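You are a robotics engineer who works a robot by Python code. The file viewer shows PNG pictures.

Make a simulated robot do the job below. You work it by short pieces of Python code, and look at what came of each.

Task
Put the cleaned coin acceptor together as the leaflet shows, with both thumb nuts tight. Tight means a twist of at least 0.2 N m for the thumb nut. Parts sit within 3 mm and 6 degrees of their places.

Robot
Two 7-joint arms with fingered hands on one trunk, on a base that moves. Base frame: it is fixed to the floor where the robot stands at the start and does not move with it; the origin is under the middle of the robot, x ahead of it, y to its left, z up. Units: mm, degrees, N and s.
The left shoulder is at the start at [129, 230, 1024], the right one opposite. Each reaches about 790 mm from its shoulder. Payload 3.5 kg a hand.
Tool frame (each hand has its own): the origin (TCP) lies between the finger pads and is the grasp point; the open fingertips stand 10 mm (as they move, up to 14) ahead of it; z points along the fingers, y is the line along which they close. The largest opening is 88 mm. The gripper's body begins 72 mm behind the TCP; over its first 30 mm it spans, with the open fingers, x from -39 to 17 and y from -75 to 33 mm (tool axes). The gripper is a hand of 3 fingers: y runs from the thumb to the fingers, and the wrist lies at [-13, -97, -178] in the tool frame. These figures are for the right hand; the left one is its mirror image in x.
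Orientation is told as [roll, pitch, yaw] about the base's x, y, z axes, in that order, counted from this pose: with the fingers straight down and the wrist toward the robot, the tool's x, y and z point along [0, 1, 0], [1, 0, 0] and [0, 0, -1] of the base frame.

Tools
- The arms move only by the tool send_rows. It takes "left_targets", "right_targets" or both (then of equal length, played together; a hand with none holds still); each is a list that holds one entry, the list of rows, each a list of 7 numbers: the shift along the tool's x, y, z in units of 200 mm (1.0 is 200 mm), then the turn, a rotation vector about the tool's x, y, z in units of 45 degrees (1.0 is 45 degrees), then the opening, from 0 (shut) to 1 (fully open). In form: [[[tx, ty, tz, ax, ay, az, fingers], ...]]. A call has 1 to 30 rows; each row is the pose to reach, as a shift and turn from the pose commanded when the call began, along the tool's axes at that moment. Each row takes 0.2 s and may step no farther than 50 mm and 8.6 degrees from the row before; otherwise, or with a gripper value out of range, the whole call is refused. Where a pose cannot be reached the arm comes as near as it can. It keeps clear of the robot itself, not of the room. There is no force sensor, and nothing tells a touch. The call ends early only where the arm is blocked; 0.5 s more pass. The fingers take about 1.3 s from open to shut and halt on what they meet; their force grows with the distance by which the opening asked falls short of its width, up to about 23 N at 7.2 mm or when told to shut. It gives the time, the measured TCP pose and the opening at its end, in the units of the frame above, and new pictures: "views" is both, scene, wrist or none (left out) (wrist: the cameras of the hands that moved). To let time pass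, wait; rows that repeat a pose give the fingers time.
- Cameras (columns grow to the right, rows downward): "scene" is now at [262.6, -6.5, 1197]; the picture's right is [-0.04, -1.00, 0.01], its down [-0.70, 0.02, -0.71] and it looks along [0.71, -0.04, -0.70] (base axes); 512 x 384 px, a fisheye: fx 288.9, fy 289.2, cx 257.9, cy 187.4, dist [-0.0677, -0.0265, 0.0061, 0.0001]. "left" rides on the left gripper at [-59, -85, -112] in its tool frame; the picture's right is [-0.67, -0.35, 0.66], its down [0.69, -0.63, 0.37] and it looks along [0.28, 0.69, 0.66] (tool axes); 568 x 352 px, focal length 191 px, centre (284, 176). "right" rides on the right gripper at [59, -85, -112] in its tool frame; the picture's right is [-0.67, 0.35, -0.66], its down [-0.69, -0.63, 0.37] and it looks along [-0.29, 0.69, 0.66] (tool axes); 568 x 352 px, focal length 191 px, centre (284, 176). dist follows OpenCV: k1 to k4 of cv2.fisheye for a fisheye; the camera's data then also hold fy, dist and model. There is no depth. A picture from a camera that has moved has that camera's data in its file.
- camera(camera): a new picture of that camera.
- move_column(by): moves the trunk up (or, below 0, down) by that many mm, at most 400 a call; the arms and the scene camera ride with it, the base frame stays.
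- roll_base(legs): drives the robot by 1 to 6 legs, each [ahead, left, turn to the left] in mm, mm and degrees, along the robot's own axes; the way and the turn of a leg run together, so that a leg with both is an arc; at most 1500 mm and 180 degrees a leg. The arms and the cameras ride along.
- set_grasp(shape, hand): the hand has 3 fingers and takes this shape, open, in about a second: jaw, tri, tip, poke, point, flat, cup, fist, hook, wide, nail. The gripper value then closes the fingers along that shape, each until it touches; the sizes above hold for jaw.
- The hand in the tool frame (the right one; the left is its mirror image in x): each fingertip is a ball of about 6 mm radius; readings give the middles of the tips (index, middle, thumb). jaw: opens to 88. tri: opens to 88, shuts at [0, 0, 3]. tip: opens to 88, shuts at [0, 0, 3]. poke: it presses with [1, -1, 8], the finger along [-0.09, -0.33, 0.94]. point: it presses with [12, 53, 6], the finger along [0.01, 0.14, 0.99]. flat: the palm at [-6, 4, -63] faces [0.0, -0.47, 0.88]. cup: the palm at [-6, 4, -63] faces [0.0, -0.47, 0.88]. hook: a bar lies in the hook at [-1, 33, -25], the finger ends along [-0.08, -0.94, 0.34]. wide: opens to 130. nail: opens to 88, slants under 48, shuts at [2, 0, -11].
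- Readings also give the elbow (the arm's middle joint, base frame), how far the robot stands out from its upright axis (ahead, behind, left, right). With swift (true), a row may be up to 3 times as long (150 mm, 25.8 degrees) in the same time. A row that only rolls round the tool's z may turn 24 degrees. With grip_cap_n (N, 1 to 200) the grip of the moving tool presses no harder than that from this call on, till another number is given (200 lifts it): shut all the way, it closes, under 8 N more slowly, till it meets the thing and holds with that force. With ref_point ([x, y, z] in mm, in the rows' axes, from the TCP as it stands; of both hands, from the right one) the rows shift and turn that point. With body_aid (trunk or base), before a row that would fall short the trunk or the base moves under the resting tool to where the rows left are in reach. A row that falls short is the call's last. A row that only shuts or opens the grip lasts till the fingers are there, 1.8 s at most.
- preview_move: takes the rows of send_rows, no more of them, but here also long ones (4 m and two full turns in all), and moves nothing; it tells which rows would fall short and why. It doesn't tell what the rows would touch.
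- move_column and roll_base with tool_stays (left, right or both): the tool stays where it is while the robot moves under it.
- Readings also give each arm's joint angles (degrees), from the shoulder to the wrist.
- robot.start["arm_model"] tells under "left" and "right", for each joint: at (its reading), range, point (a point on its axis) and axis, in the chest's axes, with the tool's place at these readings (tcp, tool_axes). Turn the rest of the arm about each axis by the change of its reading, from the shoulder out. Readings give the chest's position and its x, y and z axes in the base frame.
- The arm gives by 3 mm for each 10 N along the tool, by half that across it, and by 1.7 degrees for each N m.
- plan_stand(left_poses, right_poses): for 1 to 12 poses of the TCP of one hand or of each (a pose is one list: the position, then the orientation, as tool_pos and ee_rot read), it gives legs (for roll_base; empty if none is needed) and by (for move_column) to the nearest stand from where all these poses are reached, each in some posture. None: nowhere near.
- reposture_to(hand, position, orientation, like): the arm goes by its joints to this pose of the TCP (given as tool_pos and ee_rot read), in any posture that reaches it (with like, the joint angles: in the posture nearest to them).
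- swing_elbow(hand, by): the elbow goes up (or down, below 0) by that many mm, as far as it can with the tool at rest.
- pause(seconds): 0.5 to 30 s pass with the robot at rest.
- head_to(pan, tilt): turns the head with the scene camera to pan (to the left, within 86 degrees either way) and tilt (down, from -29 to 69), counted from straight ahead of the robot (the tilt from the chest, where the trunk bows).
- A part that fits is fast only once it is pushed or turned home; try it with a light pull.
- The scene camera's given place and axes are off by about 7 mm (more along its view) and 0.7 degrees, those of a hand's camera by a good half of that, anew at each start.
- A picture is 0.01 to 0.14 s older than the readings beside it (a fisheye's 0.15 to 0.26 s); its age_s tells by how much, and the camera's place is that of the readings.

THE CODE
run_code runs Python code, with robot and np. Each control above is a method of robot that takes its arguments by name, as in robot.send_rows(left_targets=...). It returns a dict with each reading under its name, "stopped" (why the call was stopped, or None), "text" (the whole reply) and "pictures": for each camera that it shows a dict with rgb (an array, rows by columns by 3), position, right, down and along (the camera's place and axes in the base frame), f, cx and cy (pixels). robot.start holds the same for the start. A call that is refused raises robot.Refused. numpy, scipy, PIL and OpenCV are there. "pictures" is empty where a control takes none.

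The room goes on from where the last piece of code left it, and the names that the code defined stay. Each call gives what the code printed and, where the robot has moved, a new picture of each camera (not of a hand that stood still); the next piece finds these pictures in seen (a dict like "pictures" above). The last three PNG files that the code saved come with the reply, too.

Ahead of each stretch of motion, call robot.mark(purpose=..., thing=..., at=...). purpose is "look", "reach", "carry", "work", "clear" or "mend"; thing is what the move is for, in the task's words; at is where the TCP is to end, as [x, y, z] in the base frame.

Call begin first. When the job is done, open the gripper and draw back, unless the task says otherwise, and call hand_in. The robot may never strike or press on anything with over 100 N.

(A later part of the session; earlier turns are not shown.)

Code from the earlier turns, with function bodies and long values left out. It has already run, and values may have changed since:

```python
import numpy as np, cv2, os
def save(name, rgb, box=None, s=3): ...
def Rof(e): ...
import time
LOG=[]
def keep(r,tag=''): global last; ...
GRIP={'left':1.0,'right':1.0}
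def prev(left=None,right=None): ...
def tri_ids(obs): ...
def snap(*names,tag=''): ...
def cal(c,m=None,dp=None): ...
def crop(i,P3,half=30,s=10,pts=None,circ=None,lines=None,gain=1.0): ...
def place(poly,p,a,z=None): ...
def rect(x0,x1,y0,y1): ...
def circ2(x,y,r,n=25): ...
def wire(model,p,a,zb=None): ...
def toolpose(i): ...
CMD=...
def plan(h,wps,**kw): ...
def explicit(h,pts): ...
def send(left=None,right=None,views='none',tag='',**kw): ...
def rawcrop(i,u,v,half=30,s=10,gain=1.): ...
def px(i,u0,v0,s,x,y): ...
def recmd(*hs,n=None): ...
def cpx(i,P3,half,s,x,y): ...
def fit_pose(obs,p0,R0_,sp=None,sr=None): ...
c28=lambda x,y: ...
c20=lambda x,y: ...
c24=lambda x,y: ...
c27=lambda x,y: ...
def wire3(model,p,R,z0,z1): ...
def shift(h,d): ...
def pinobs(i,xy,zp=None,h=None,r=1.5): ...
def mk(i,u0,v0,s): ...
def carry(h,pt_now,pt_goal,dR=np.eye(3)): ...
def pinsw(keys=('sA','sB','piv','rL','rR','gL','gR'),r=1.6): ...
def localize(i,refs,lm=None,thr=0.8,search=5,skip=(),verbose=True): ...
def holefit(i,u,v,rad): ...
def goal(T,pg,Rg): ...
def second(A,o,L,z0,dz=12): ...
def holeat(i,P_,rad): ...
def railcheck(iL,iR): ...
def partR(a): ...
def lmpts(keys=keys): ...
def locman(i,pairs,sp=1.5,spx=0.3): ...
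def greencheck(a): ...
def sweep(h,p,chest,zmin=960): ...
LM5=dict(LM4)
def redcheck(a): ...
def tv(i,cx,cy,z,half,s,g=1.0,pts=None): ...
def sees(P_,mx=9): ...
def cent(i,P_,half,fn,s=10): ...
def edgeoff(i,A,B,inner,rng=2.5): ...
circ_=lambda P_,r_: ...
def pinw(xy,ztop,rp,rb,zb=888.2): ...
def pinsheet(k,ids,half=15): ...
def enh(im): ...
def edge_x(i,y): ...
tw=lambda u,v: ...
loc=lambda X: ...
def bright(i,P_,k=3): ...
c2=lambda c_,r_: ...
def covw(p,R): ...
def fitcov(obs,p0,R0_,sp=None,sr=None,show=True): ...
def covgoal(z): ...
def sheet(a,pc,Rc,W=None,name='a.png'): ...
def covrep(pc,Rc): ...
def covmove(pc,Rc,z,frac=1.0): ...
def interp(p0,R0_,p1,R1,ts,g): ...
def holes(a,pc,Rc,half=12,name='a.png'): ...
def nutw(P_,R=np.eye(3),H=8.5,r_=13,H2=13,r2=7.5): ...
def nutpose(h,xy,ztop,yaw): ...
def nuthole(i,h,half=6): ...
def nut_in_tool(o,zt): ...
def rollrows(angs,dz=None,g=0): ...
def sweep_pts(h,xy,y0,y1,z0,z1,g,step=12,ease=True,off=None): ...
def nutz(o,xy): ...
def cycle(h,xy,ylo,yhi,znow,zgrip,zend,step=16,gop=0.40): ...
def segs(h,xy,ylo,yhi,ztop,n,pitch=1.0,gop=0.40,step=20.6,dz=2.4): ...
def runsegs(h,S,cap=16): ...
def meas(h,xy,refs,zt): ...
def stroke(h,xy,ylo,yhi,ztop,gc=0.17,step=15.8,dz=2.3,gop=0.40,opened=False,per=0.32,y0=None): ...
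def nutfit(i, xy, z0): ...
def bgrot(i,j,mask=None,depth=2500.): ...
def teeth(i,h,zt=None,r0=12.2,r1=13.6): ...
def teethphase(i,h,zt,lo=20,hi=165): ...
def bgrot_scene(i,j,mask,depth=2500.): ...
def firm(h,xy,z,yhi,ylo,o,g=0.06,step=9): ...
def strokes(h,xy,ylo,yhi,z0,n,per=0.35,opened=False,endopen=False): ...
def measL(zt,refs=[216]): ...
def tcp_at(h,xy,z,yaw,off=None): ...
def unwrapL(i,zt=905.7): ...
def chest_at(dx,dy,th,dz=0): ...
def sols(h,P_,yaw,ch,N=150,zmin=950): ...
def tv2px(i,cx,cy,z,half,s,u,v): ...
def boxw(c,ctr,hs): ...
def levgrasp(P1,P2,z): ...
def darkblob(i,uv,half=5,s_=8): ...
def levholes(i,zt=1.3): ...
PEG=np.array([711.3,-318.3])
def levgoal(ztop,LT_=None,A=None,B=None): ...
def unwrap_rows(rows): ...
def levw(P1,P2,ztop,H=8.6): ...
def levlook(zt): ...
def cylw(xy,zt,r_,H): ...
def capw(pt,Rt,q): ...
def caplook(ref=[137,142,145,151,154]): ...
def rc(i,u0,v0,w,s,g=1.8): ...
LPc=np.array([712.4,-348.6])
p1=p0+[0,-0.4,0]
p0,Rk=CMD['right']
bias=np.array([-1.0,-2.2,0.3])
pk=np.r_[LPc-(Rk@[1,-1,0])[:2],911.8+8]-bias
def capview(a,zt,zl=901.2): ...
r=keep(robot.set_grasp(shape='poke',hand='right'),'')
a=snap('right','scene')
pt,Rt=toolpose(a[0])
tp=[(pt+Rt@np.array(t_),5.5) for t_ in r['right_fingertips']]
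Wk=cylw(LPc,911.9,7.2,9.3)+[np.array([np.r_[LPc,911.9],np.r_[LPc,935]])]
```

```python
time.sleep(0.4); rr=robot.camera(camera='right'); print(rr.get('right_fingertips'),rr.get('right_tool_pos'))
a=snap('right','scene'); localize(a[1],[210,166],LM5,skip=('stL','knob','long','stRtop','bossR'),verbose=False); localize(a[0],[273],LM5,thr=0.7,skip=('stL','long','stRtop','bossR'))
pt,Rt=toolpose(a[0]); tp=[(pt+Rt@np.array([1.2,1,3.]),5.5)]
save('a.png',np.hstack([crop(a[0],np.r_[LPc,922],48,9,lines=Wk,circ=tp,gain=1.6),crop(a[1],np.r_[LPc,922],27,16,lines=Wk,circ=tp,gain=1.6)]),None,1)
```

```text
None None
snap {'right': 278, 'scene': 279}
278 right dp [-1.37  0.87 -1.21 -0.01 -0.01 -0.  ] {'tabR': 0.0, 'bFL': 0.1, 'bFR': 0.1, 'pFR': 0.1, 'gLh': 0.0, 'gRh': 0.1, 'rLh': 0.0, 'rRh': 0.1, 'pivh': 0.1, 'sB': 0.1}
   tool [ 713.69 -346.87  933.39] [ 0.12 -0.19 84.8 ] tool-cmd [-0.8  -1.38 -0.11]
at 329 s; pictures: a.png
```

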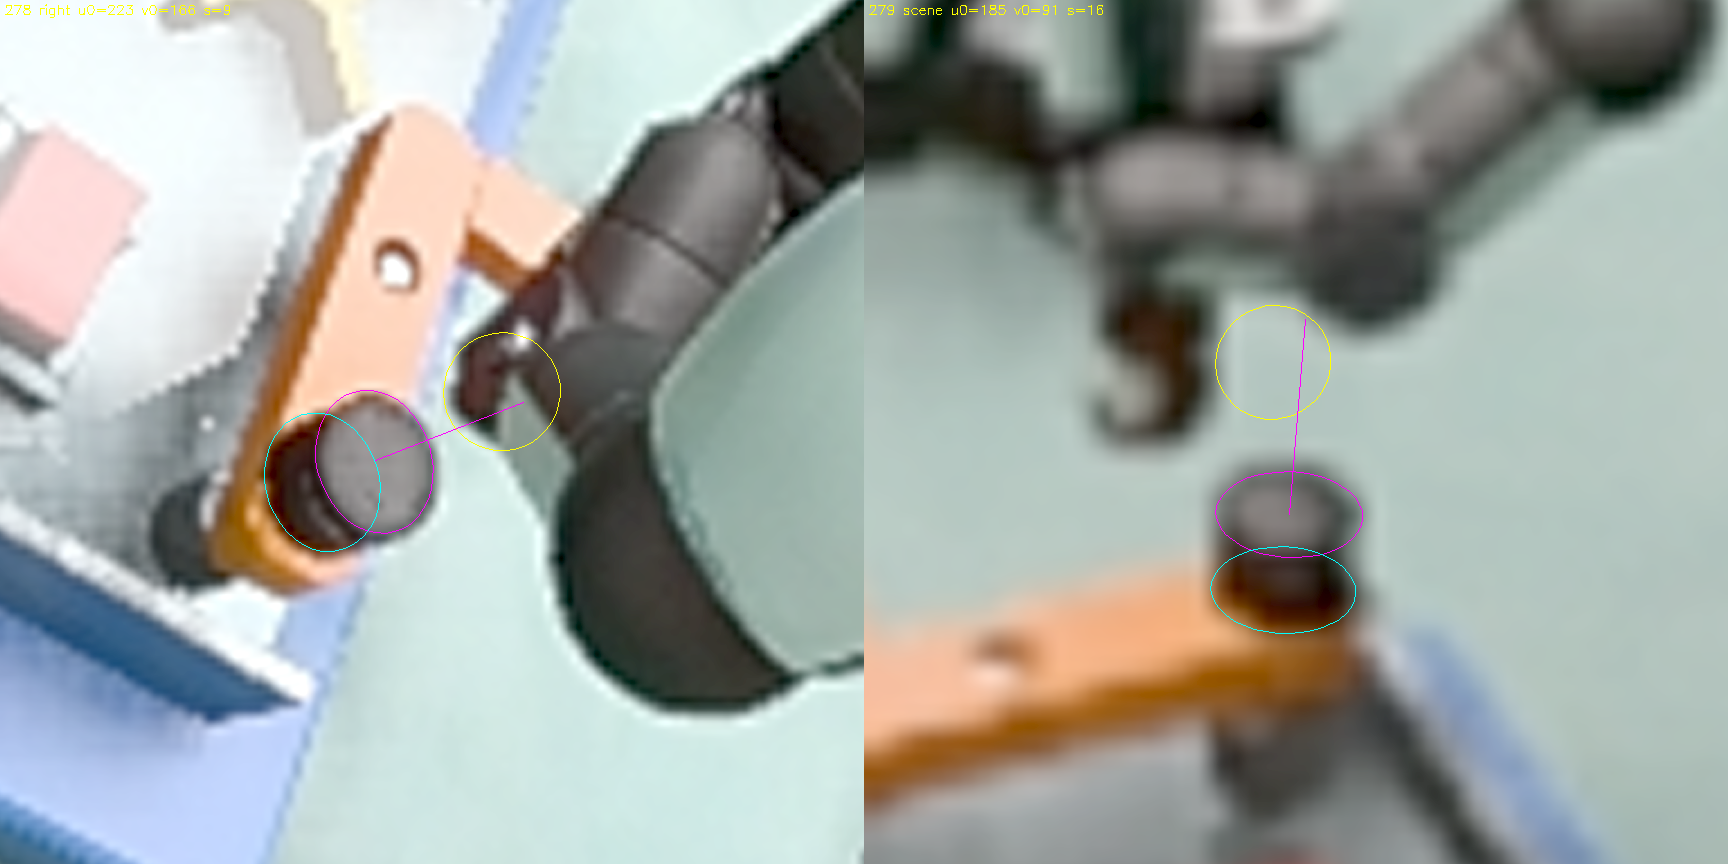

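```python
bias=np.array([-0.9,-1.5,0.]); CC=np.array([712.6,-348.9])
pk=np.r_[CC-(Rk@[1.3,1.8,0])[:2],922.6]-bias
robot.mark(purpose='reach',thing='black cap',at=list(map(float,pk)))
r=send(right=explicit('right',[(pk+[0,0,6],Rk,1.0),(pk+[0,0,2],Rk,1.0),(pk,Rk,1.0)]),grip_cap_n=200); time.sleep(0.2)
def pokelook(zt):
    a=snap('right','scene','left'); localize(a[1],[210,166],LM5,skip=('stL','knob','long','stRtop','bossR'),verbose=False); localize(a[0],[273,267],LM5,thr=0.7,skip=('stL','long','stRtop','bossR'))
    pt,Rt=toolpose(a[0]); tp=[(pt+Rt@np.array(r['right_fingertips'][0]),5.5)]; print(tp[0][0])
    Wk=cylw(LPc,zt,7.2,9.3)
    save('a.png',np.hstack([crop(a[0],np.r_[LPc,915],30,10,lines=Wk,circ=tp,gain=1.6),crop(a[1],np.r_[LPc,915],15,20,lines=Wk,circ=tp,gain=1.6),crop(a[2],np.r_[LPc,915],15,20,lines=Wk,circ=tp,gain=1.6)]),None,1); return a
a=pokelook(911.9)
```

```text
t 329.6 stopped None chest [184.3, -164.8, 998.7]
  right cmd [ 714.6 -349.3  922.6] [ 0.  0. 85.] read-cmd [-0.  -0.3  0.6] [ 0.21  0.08 -0.3 ] gap 0.0 elb [483.3, -586.5, 999.1] 
    q [90.8, 63.5, -42.7, 81.0, 143.7, -102.6, -12.1] tips [[2.4, -1.4, 1.8], [-7.8, -3.1, -38.2], [5.5, -2.5, -33.9]]
snap {'right': 280, 'scene': 281, 'left': 282}
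280 right dp [-0.61 -0.43 -1.06 -0.03 -0.    0.02] {'tabR': 0.1, 'bFL': 0.1, 'bFR': 0.1, 'pFR': 0.0, 'gLh': 0.4, 'gRh': 0.8, 'rRh': 0.1, 'pivh': 0.1, 'sB': 0.1}
   tool [ 713.45 -350.31  923.7 ] [ 0.13 -0.15 84.76] tool-cmd [-1.18 -1.01  1.1 ]
[ 710.93 -351.48  921.9 ]
at 330 s; pictures: scene, right, a.png
```

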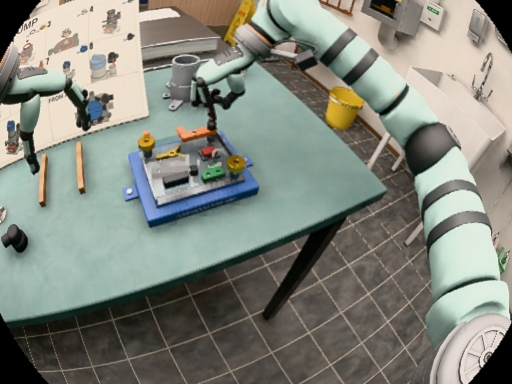

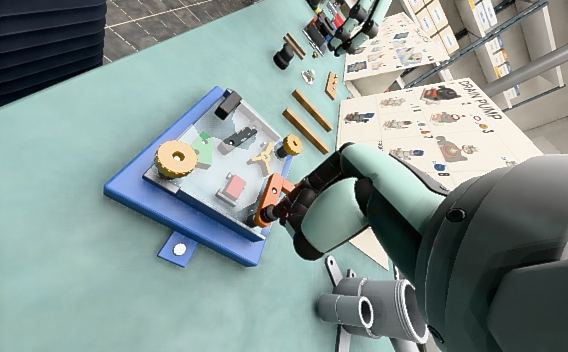

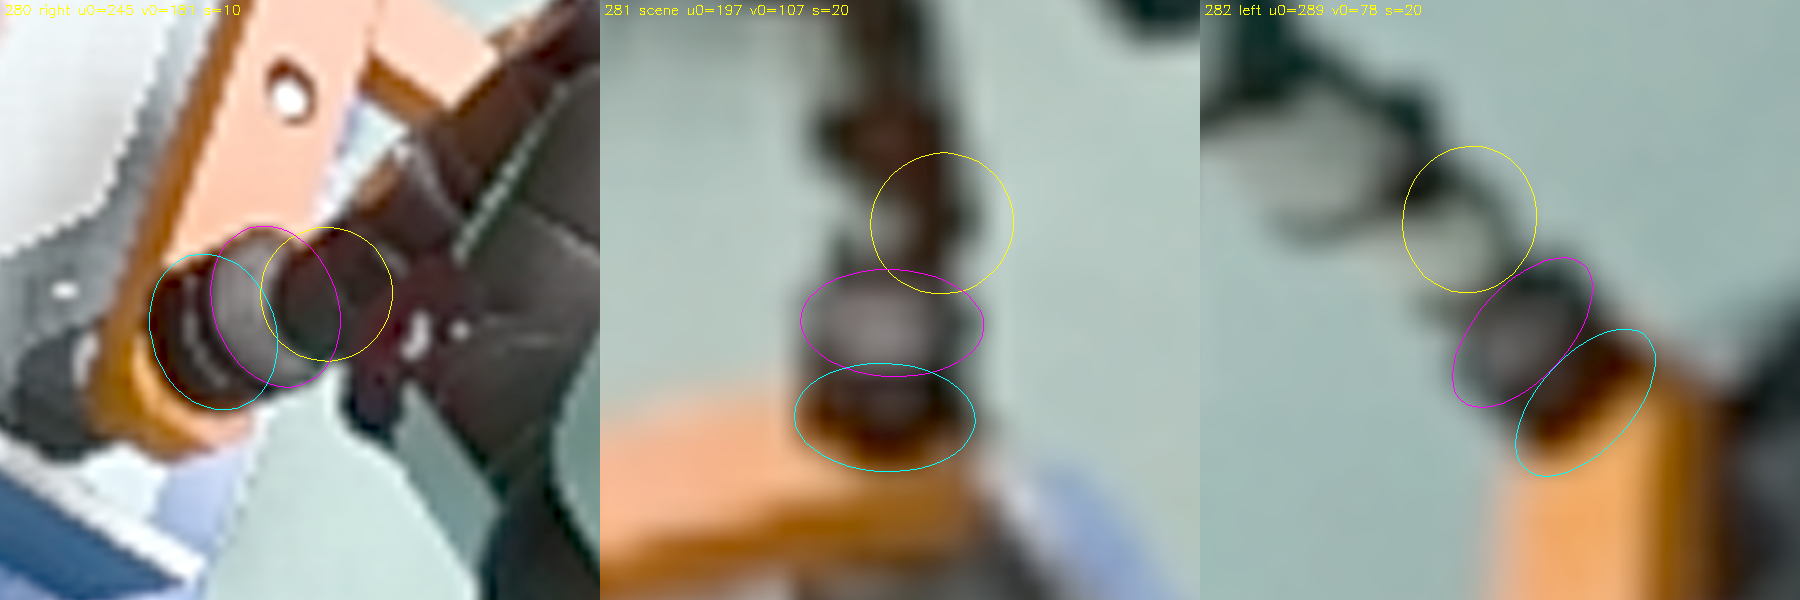

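```python
p0,Rk=CMD['right']; p1=p0+[0.4,0.5,0]
robot.mark(purpose='work',thing='black cap',at=list(map(float,p1-[0,0,12.5])))
r=send(right=explicit('right',[(p1-[0,0,d_],Rk,1.0) for d_ in (3,5.5,8,10.5,12.5)])); time.sleep(0.2)
a=pokelook(910.5)
```

```text
t 331.1 stopped None chest [181.4, -164.3, 999.5]
  right cmd [ 715.  -348.8  910.1] [ 0.  0. 85.] read-cmd [-0.2  0.8 13.2] [ 0.59 -0.15 -0.1 ] gap 0.0 elb [483.0, -585.3, 998.2] 
    q [90.4, 63.3, -42.4, 80.8, 143.3, -102.1, -12.7] tips [[1.5, -2.4, 2.0], [-7.8, -3.1, -38.2], [5.5, -2.5, -33.9]]
snap {'right': 283, 'scene': 284, 'left': 285}
283 right dp [-1.3  -0.17 -0.6  -0.08  0.    0.07] {'tabR': 0.1, 'bFL': 0.2, 'bFR': 0.3, 'pFR': 0.1, 'gLh': 0.7, 'gRh': 0.6, 'rRh': 0.2, 'pivh': 0.2, 'sB': 0.2}
   tool [ 713.6  -348.83  922.83] [-0.09 -0.59 84.75] tool-cmd [-1.44 -0.02 12.73]
[ 711.89 -351.06  920.8 ]
at 331 s; pictures: scene, a.png
```

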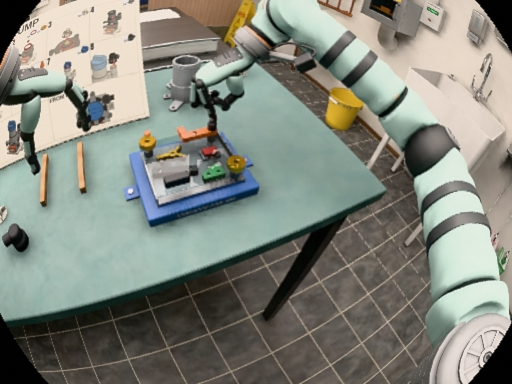

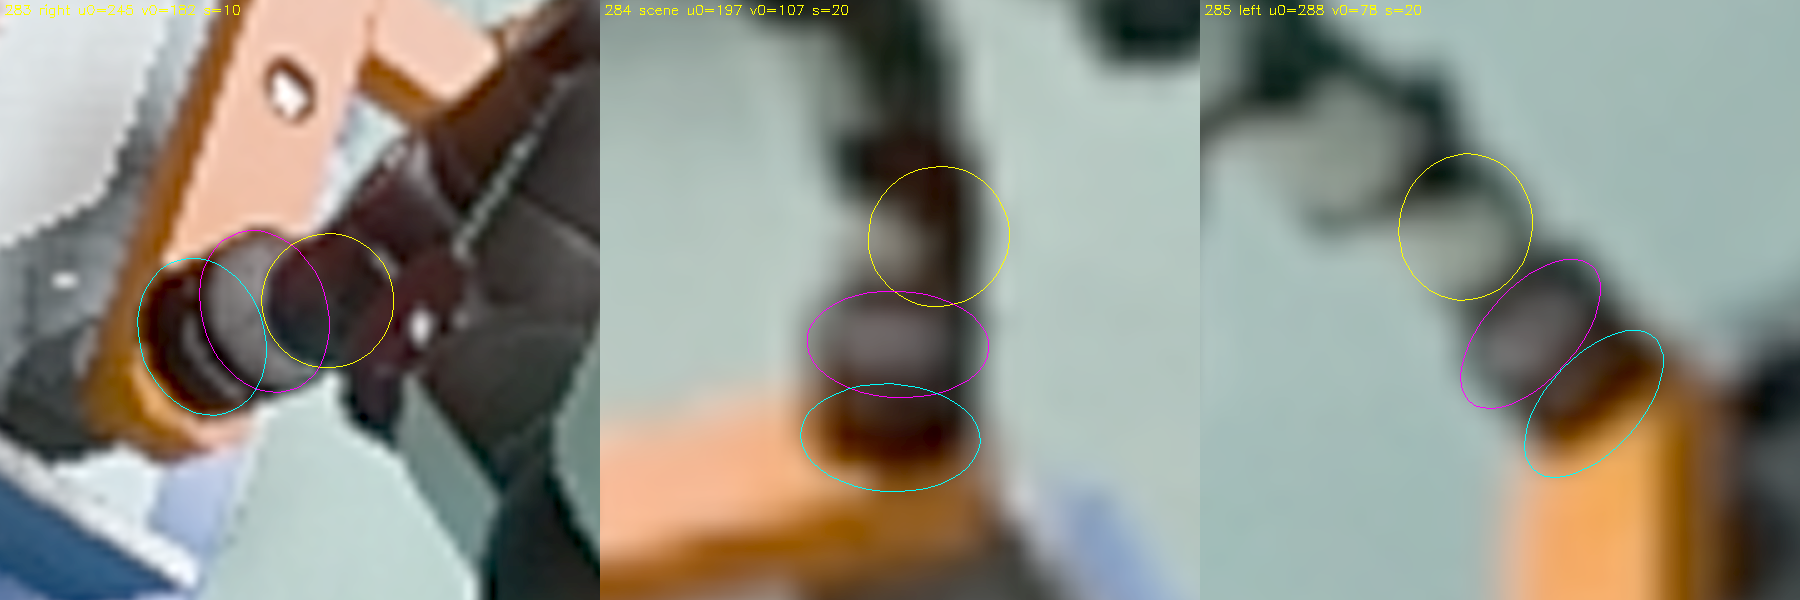

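```python
Pq=np.r_[LPc,915]
save('a.png',np.vstack([np.hstack([crop(j,Pq,hf,s_,gain=2.0) for j,hf,s_ in ((280,30,10),(281,15,20),(282,15,20))]),np.hstack([crop(j,Pq,hf,s_,gain=2.0) for j,hf,s_ in ((283,30,10),(284,15,20),(285,15,20))])]),None,1)
save('b.png',LOG[283]['rgb'],None,2.5)
save('c.png',LOG[284]['rgb'],(130,0,400,230),5)
```

```text
at 331 s; pictures: a.png, b.png, c.png
```

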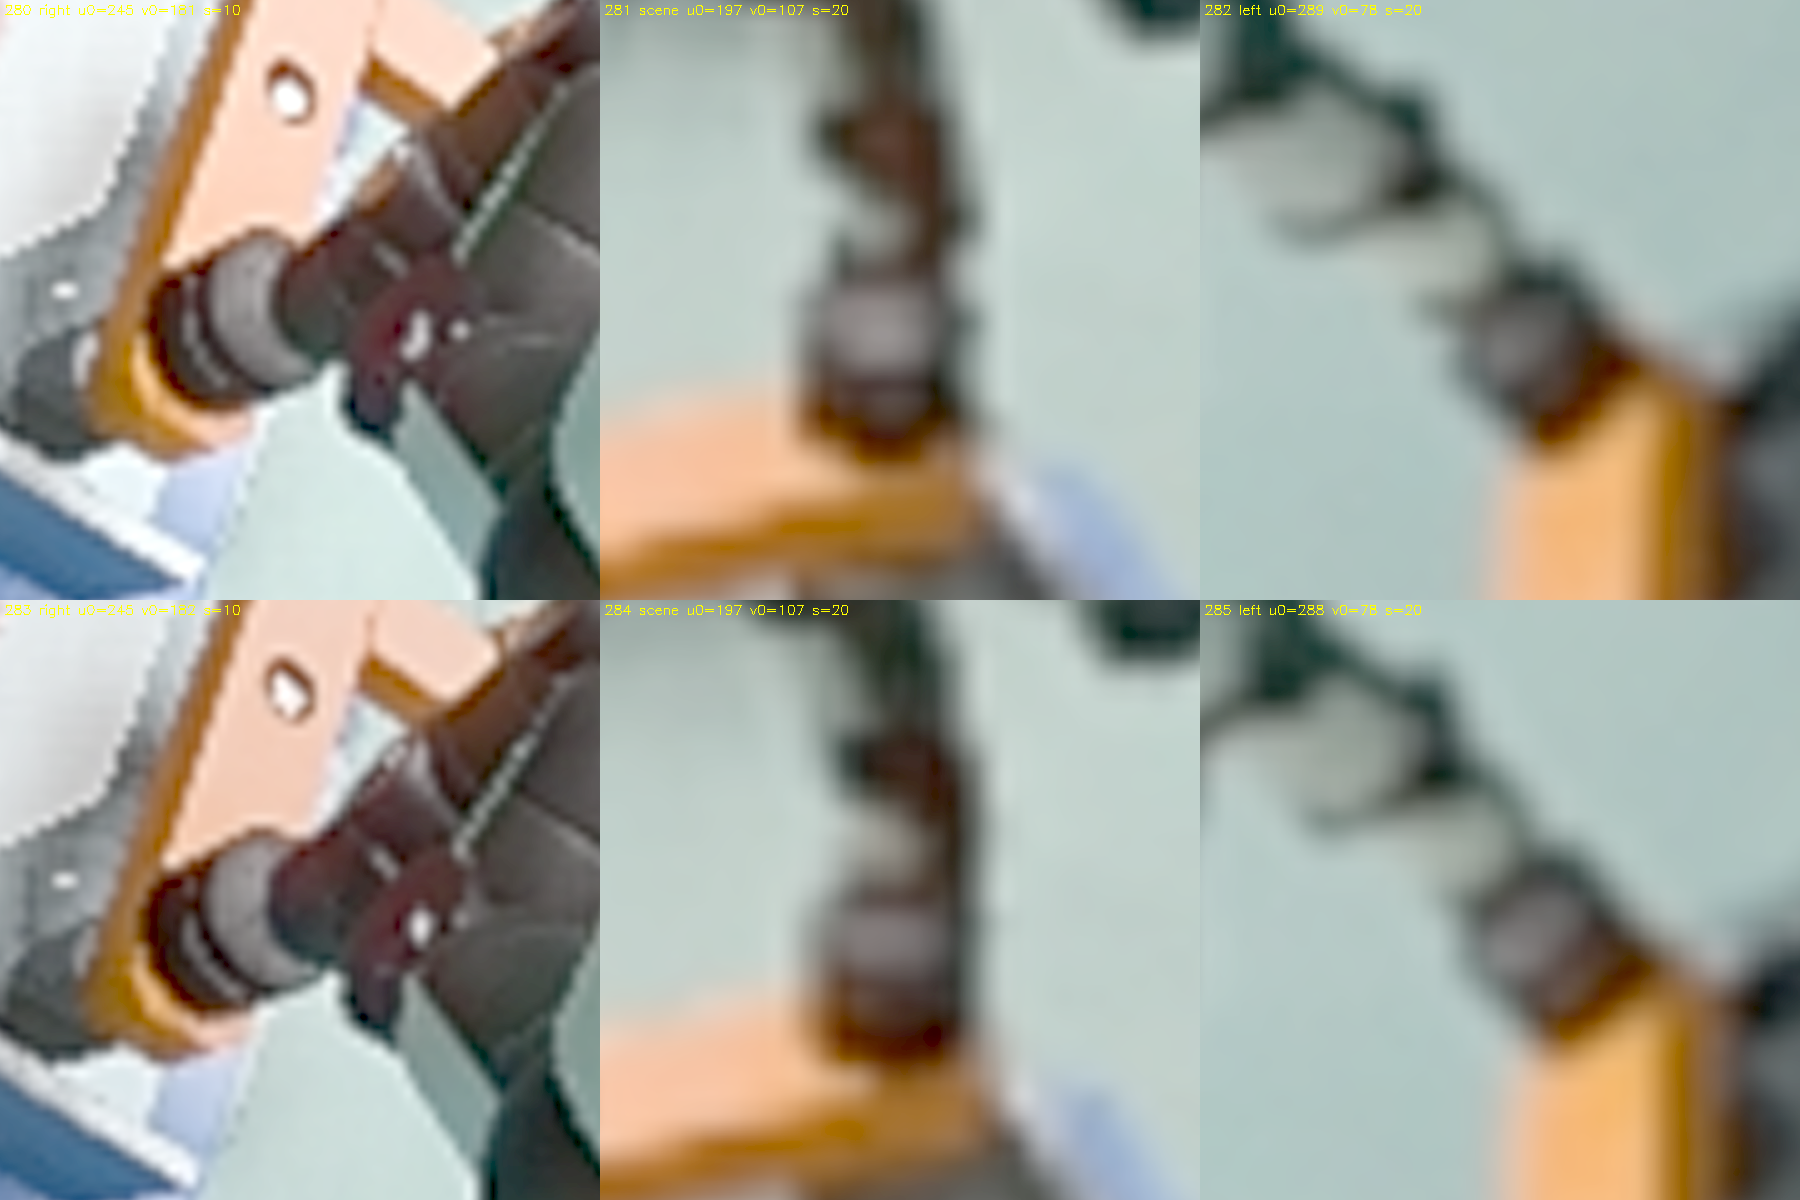

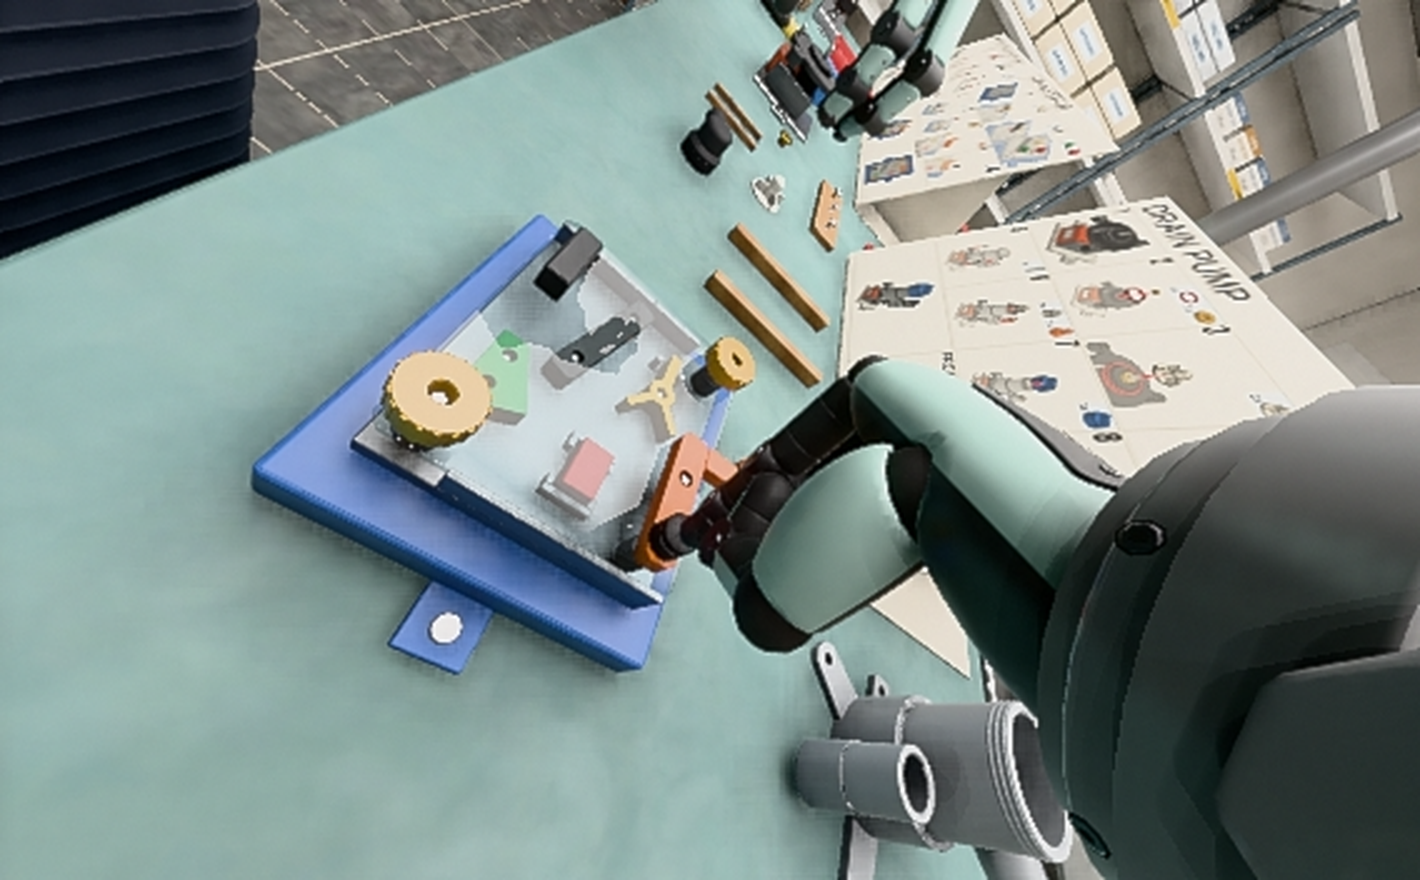

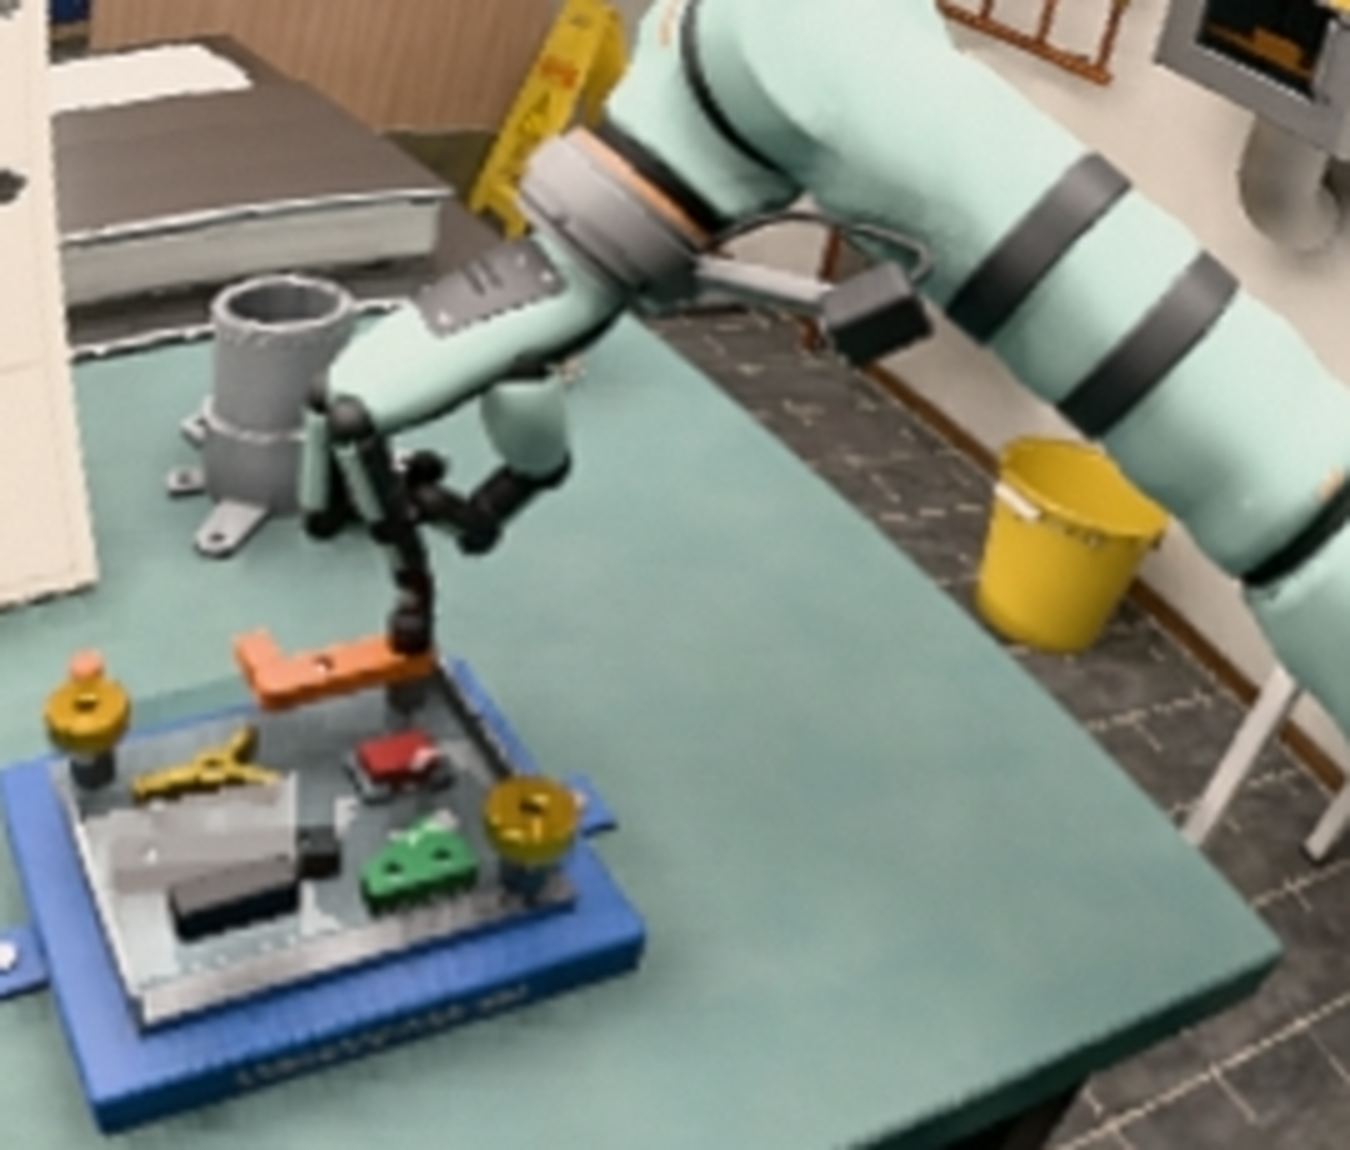

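```python
p0,Rk=CMD['right']; pe=np.array([712,-455,945.]); Re=Rof([0,0,72])
rows=plan('right',[(p0+[0,0,32],Rk,1.0,14),(pe,Re,1.0)],blend=10)
t_=prev(right=rows)
robot.mark(purpose='clear',thing='black cap',at=list(map(float,pe)))
r=send(right=rows)
r=keep(robot.set_grasp(shape='jaw',hand='right'),''); GRIP['right']=1.0; print(r['right_fingertips'],r['right_finger_gap'])
time.sleep(0.4)
a=snap('right','scene','left'); localize(a[1],[210,166],LM5,skip=('stL','knob','long','stRtop','bossR')); localize(a[0],[273,251,137,145],LM5,thr=0.7,skip=('stL','long','stRtop','bossR'))
capview(a,911.3); aF=a
```

```text
6 rows: every row is in reach
right fingertips at the last pose, as now bent (base frame): [[709.0, -457.0, 943.0], [718.0, -461.0, 984.0], [706.0, -457.0, 979.0]]
t 333.3 stopped None chest [183.2, -164.5, 998.4]
  right cmd [ 712. -455.  945.] [ 0.  0. 72.] read-cmd [-1.  -2.1  0.2] [0.03 0.1  0.1 ] gap 0.0 elb [434.8, -633.0, 1023.7] 
    q [86.4, 76.7, -39.1, 79.8, 147.4, -103.7, -11.4] tips [[2.0, 1.5, 3.0], [-7.8, -3.1, -38.2], [5.5, -2.5, -33.9]]
[[5.2, 47.1, 2.9], [-9.1, 46.1, 3.8], [0.3, -45.6, 2.0]] 81.4
snap {'right': 286, 'scene': 287, 'left': 288}
287 scene dp [-0.31 -0.3  -0.09 -0.01  0.02  0.02] {'tabL': 0.3, 'tabR': 0.4, 'bFL': 0.1, 'bFR': 0.1, 'pFR': 0.2, 'bBL': 0.1, 'pFL': 0.1, 'gLh': 0.1, 'gRh': 0.1, 'rLh': 0.3, 'rRh': 0.2, 'pivh': 0.1, 'sB': 0.4}
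286 right dp [-0.92 -1.1   0.14  0.06 -0.02 -0.04] {'tabR': 0.1, 'bFL': 0.4, 'bFR': 0.2, 'pFR': 0.2, 'pFL': 0.4, 'knob': 0.3, 'gLh': 0.1, 'rLh': 0.3, 'rRh': 0.6, 'pivh': 0.2, 'sB': 0.3}
   tool [ 709.61 -455.98  944.74] [ 0.09 -0.05 72.17] tool-cmd [-2.39 -0.98 -0.26]
at 334 s; pictures: scene, right, a.png, b.png
```

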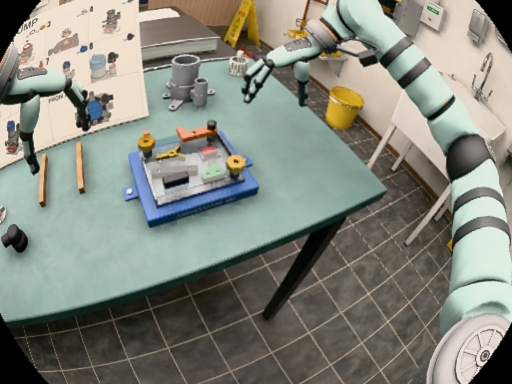

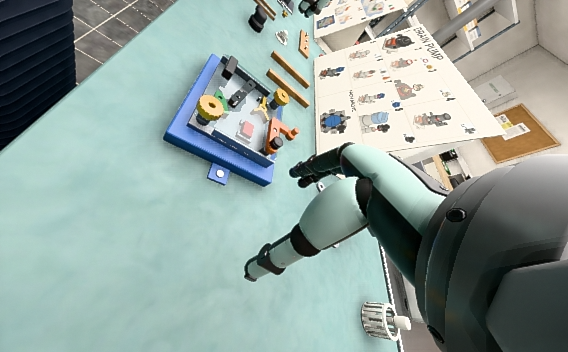

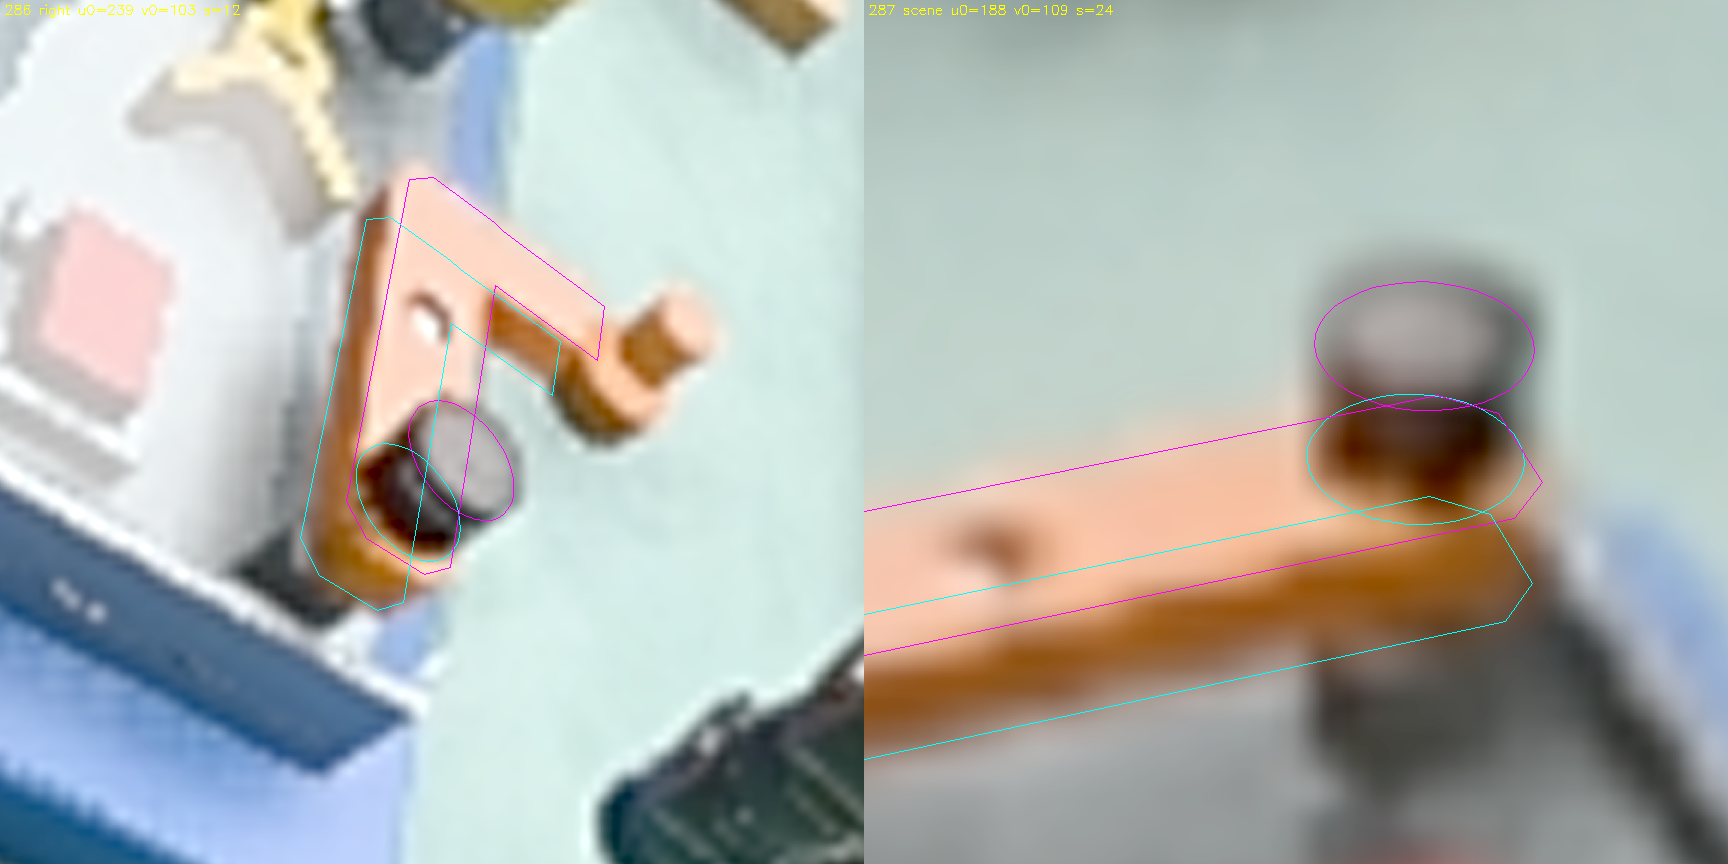

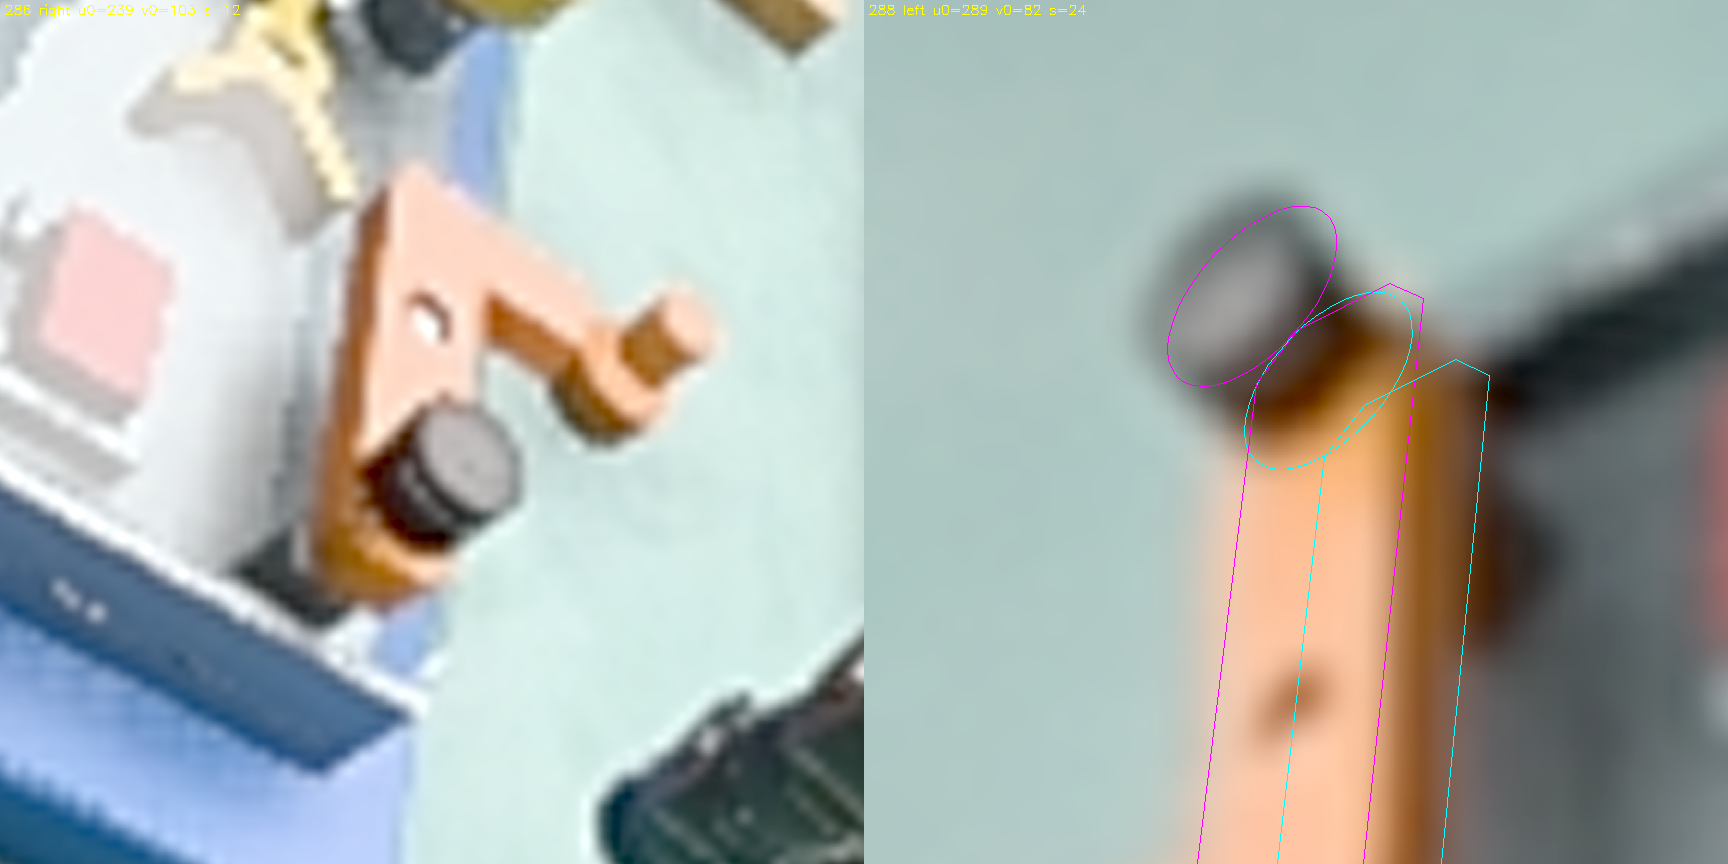

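```python
A273=mk(273,227,176,12); A286=mk(286,239,103,12); S287=mk(287,188,109,24); L288=mk(288,289,82,24)
ct,e1=tri_ids([A286(467,458),S287(1425-864,325),L288(1235-864,285)]); hl,e2=tri_ids([A286(430,318),S287(990-864,560),L288(1292-864,705)])
print('cap top',ct,e1,'lever hole',hl,e2, tri_ids([A273(481,238),A286(430,318),S287(990-864,560)]))
for o_t,o_b in ((A286(467,458),A286(411,497)),(A273(453,503),A273(382,529))):
    zt=nutz(o_t,ct[:2]); zb=nutz(o_b,ct[:2]); print(o_t[0],'top',zt,'bottom',zb)
# before/after of the press, aligned on the lever, in the scene camera
Pq=np.r_[LPc+[0,10],905]
save('a.png',np.hstack([crop(j,Pq,18,24,lines=cylw(ct[:2],ct[2],7.2,9.3),gain=1.4) for j in (274,287)]),None,1)
# leaflet top view beside the real thing
c=cal(20); im1=cv2.resize(np.ascontiguousarray(LOG[13]['rgb'][192:246,348:402]),(800,800),interpolation=cv2.INTER_CUBIC)
im2=tv(287,668,-298,892,100,4); im3=tv(286,668,-298,892,100,4)
save('b.png',np.hstack([im1,im2[:800,:800]]),None,1)
```

```text
cap top [ 712.73 -348.8   912.44] [array([ 0.3, -0. ]), array([0.1, 0.1]), array([ 0.1, -0. ])] lever hole [ 710.78 -319.26  901.4 ] [array([ 0.3, -0.1]), array([ 0.2, -0.2]), array([0.4, 0.2])] (array([ 710.92, -319.17,  900.69]), [array([ 0.2, -0.4]), array([0.1, 0.2]), array([0.2, 0.2])])
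286 top (array([ 712.54, -348.7 ,  912.03]), array([-0.19,  0.1 ])) bottom (array([ 712.17, -348.51,  902.69]), array([-0.56,  0.29]))
273 top (array([ 712.85, -348.9 ,  911.63]), array([ 0.12, -0.1 ])) bottom (array([ 712.75, -348.82,  902.18]), array([ 0.02, -0.02]))
at 334 s; pictures: a.png, b.png
```

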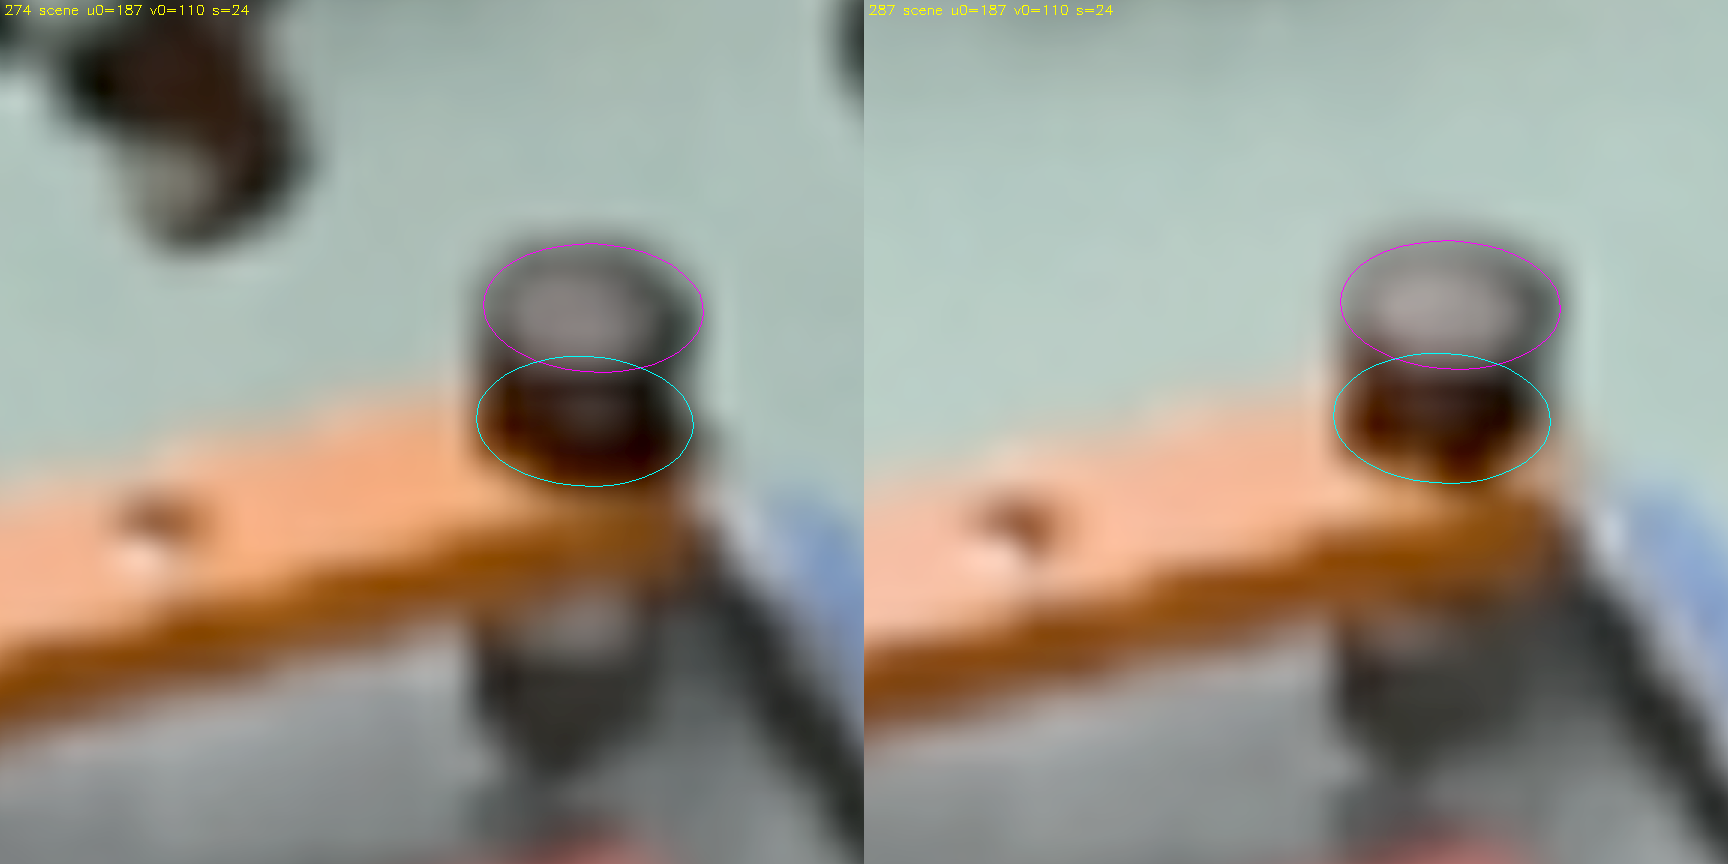

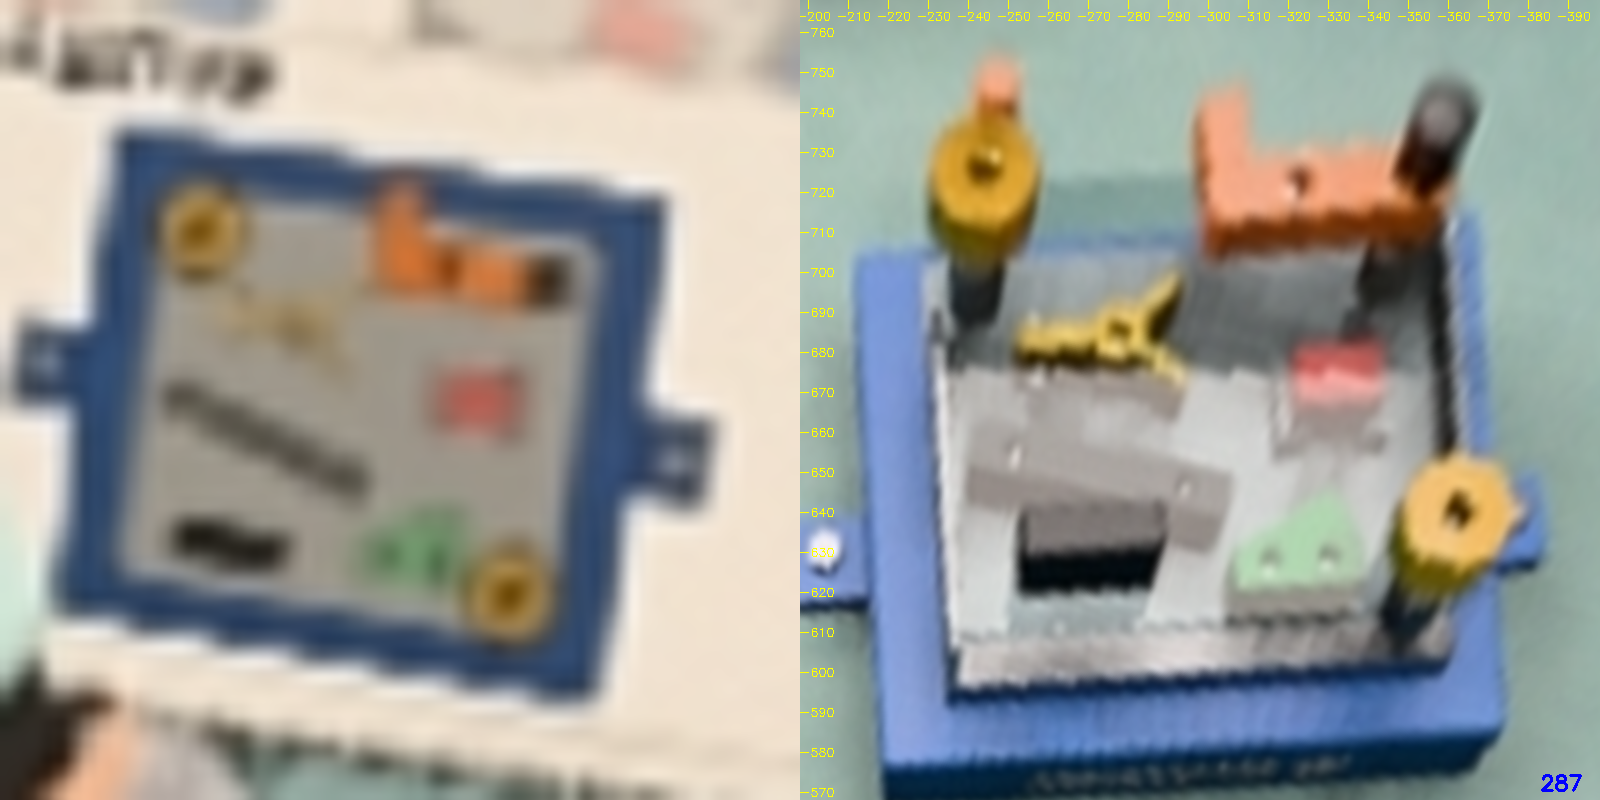

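```python
Rk=Rof([0,0,85]); bias=np.array([-1.0,-1.6,0.]); CC=np.array([712.6,-348.8])
pt_=np.r_[CC-(Rk@[-2.2,0.2,0])[:2],913.8]-bias
rows=plan('right',[(pt_+[0,-6,24],Rk,0.40),(pt_+[0,0,14],Rk,0.34,20),(pt_,Rk,0.32,9)],blend=10)
t_=prev(right=rows)
robot.mark(purpose='reach',thing='black cap',at=list(map(float,pt_)))
r=send(right=rows)
r=send(right=explicit('right',[(pt_,Rk,0.0)]),grip_cap_n=3); time.sleep(0.2)
CT=np.array([-2.2,0.2,1.7]); a=caplook([264,267,273]); aG=a
save('b.png',np.hstack([rc(j,264,197,32,20) for j in (261,a[0])]),None,1)
```

```text
6 rows: every row is in reach
right fingertips at the last pose, as now bent (base frame): [[710.0, -299.0, 912.0], [724.0, -300.0, 910.0], [706.0, -397.0, 912.0]]
t 336.2 stopped None chest [183.3, -164.2, 998.4]
  right cmd [ 711.4 -347.2  913.8] [ 0.  0. 85.] read-cmd [-0.1 -1.5  0.1] [ 0.1  -0.01 -0.2 ] gap 28.5 elb [480.0, -586.8, 995.0] 
    q [88.8, 63.5, -41.5, 83.0, 142.1, -101.6, -11.8] tips [[5.1, 18.4, 3.2], [-8.8, 19.4, 3.1], [0.4, -17.4, 1.5]]
t 338.3 stopped None chest [183.1, -164.1, 999.6]
  right cmd [ 711.4 -347.2  913.8] [ 0.  0. 85.] read-cmd [ 0.  -1.7  0.3] [ 0.1  -0.01 -0.2 ] gap 10.1 elb [480.0, -586.8, 995.0] 
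    q [88.8, 63.6, -41.5, 82.9, 142.2, -101.6, -11.9] tips [[6.0, 9.2, 3.7], [-9.9, 8.7, 3.7], [0.2, -12.5, 2.1]]
snap {'right': 289, 'scene': 290, 'left': 291}
289 right dp [-0.93 -1.21 -0.49 -0.06 -0.    0.05] {'tabL': 0.8, 'tabR': 0.1, 'bFL': 0.2, 'bFR': 0.1, 'pFR': 0.0, 'bBL': 0.6, 'gLh': 0.7, 'gRh': 0.1, 'rLh': 0.6, 'rRh': 0.6, 'pivh': 0.2, 'sB': 0.5}
   tool [ 709.9  -348.64  914.16] [-0.03 -0.06 84.76] tool-cmd [-1.49 -1.43  0.36]
[ 709.9  -348.64  914.16] cap top [ 712.11 -348.64  912.46]
at 338 s; pictures: scene, right, a.png, b.png
```

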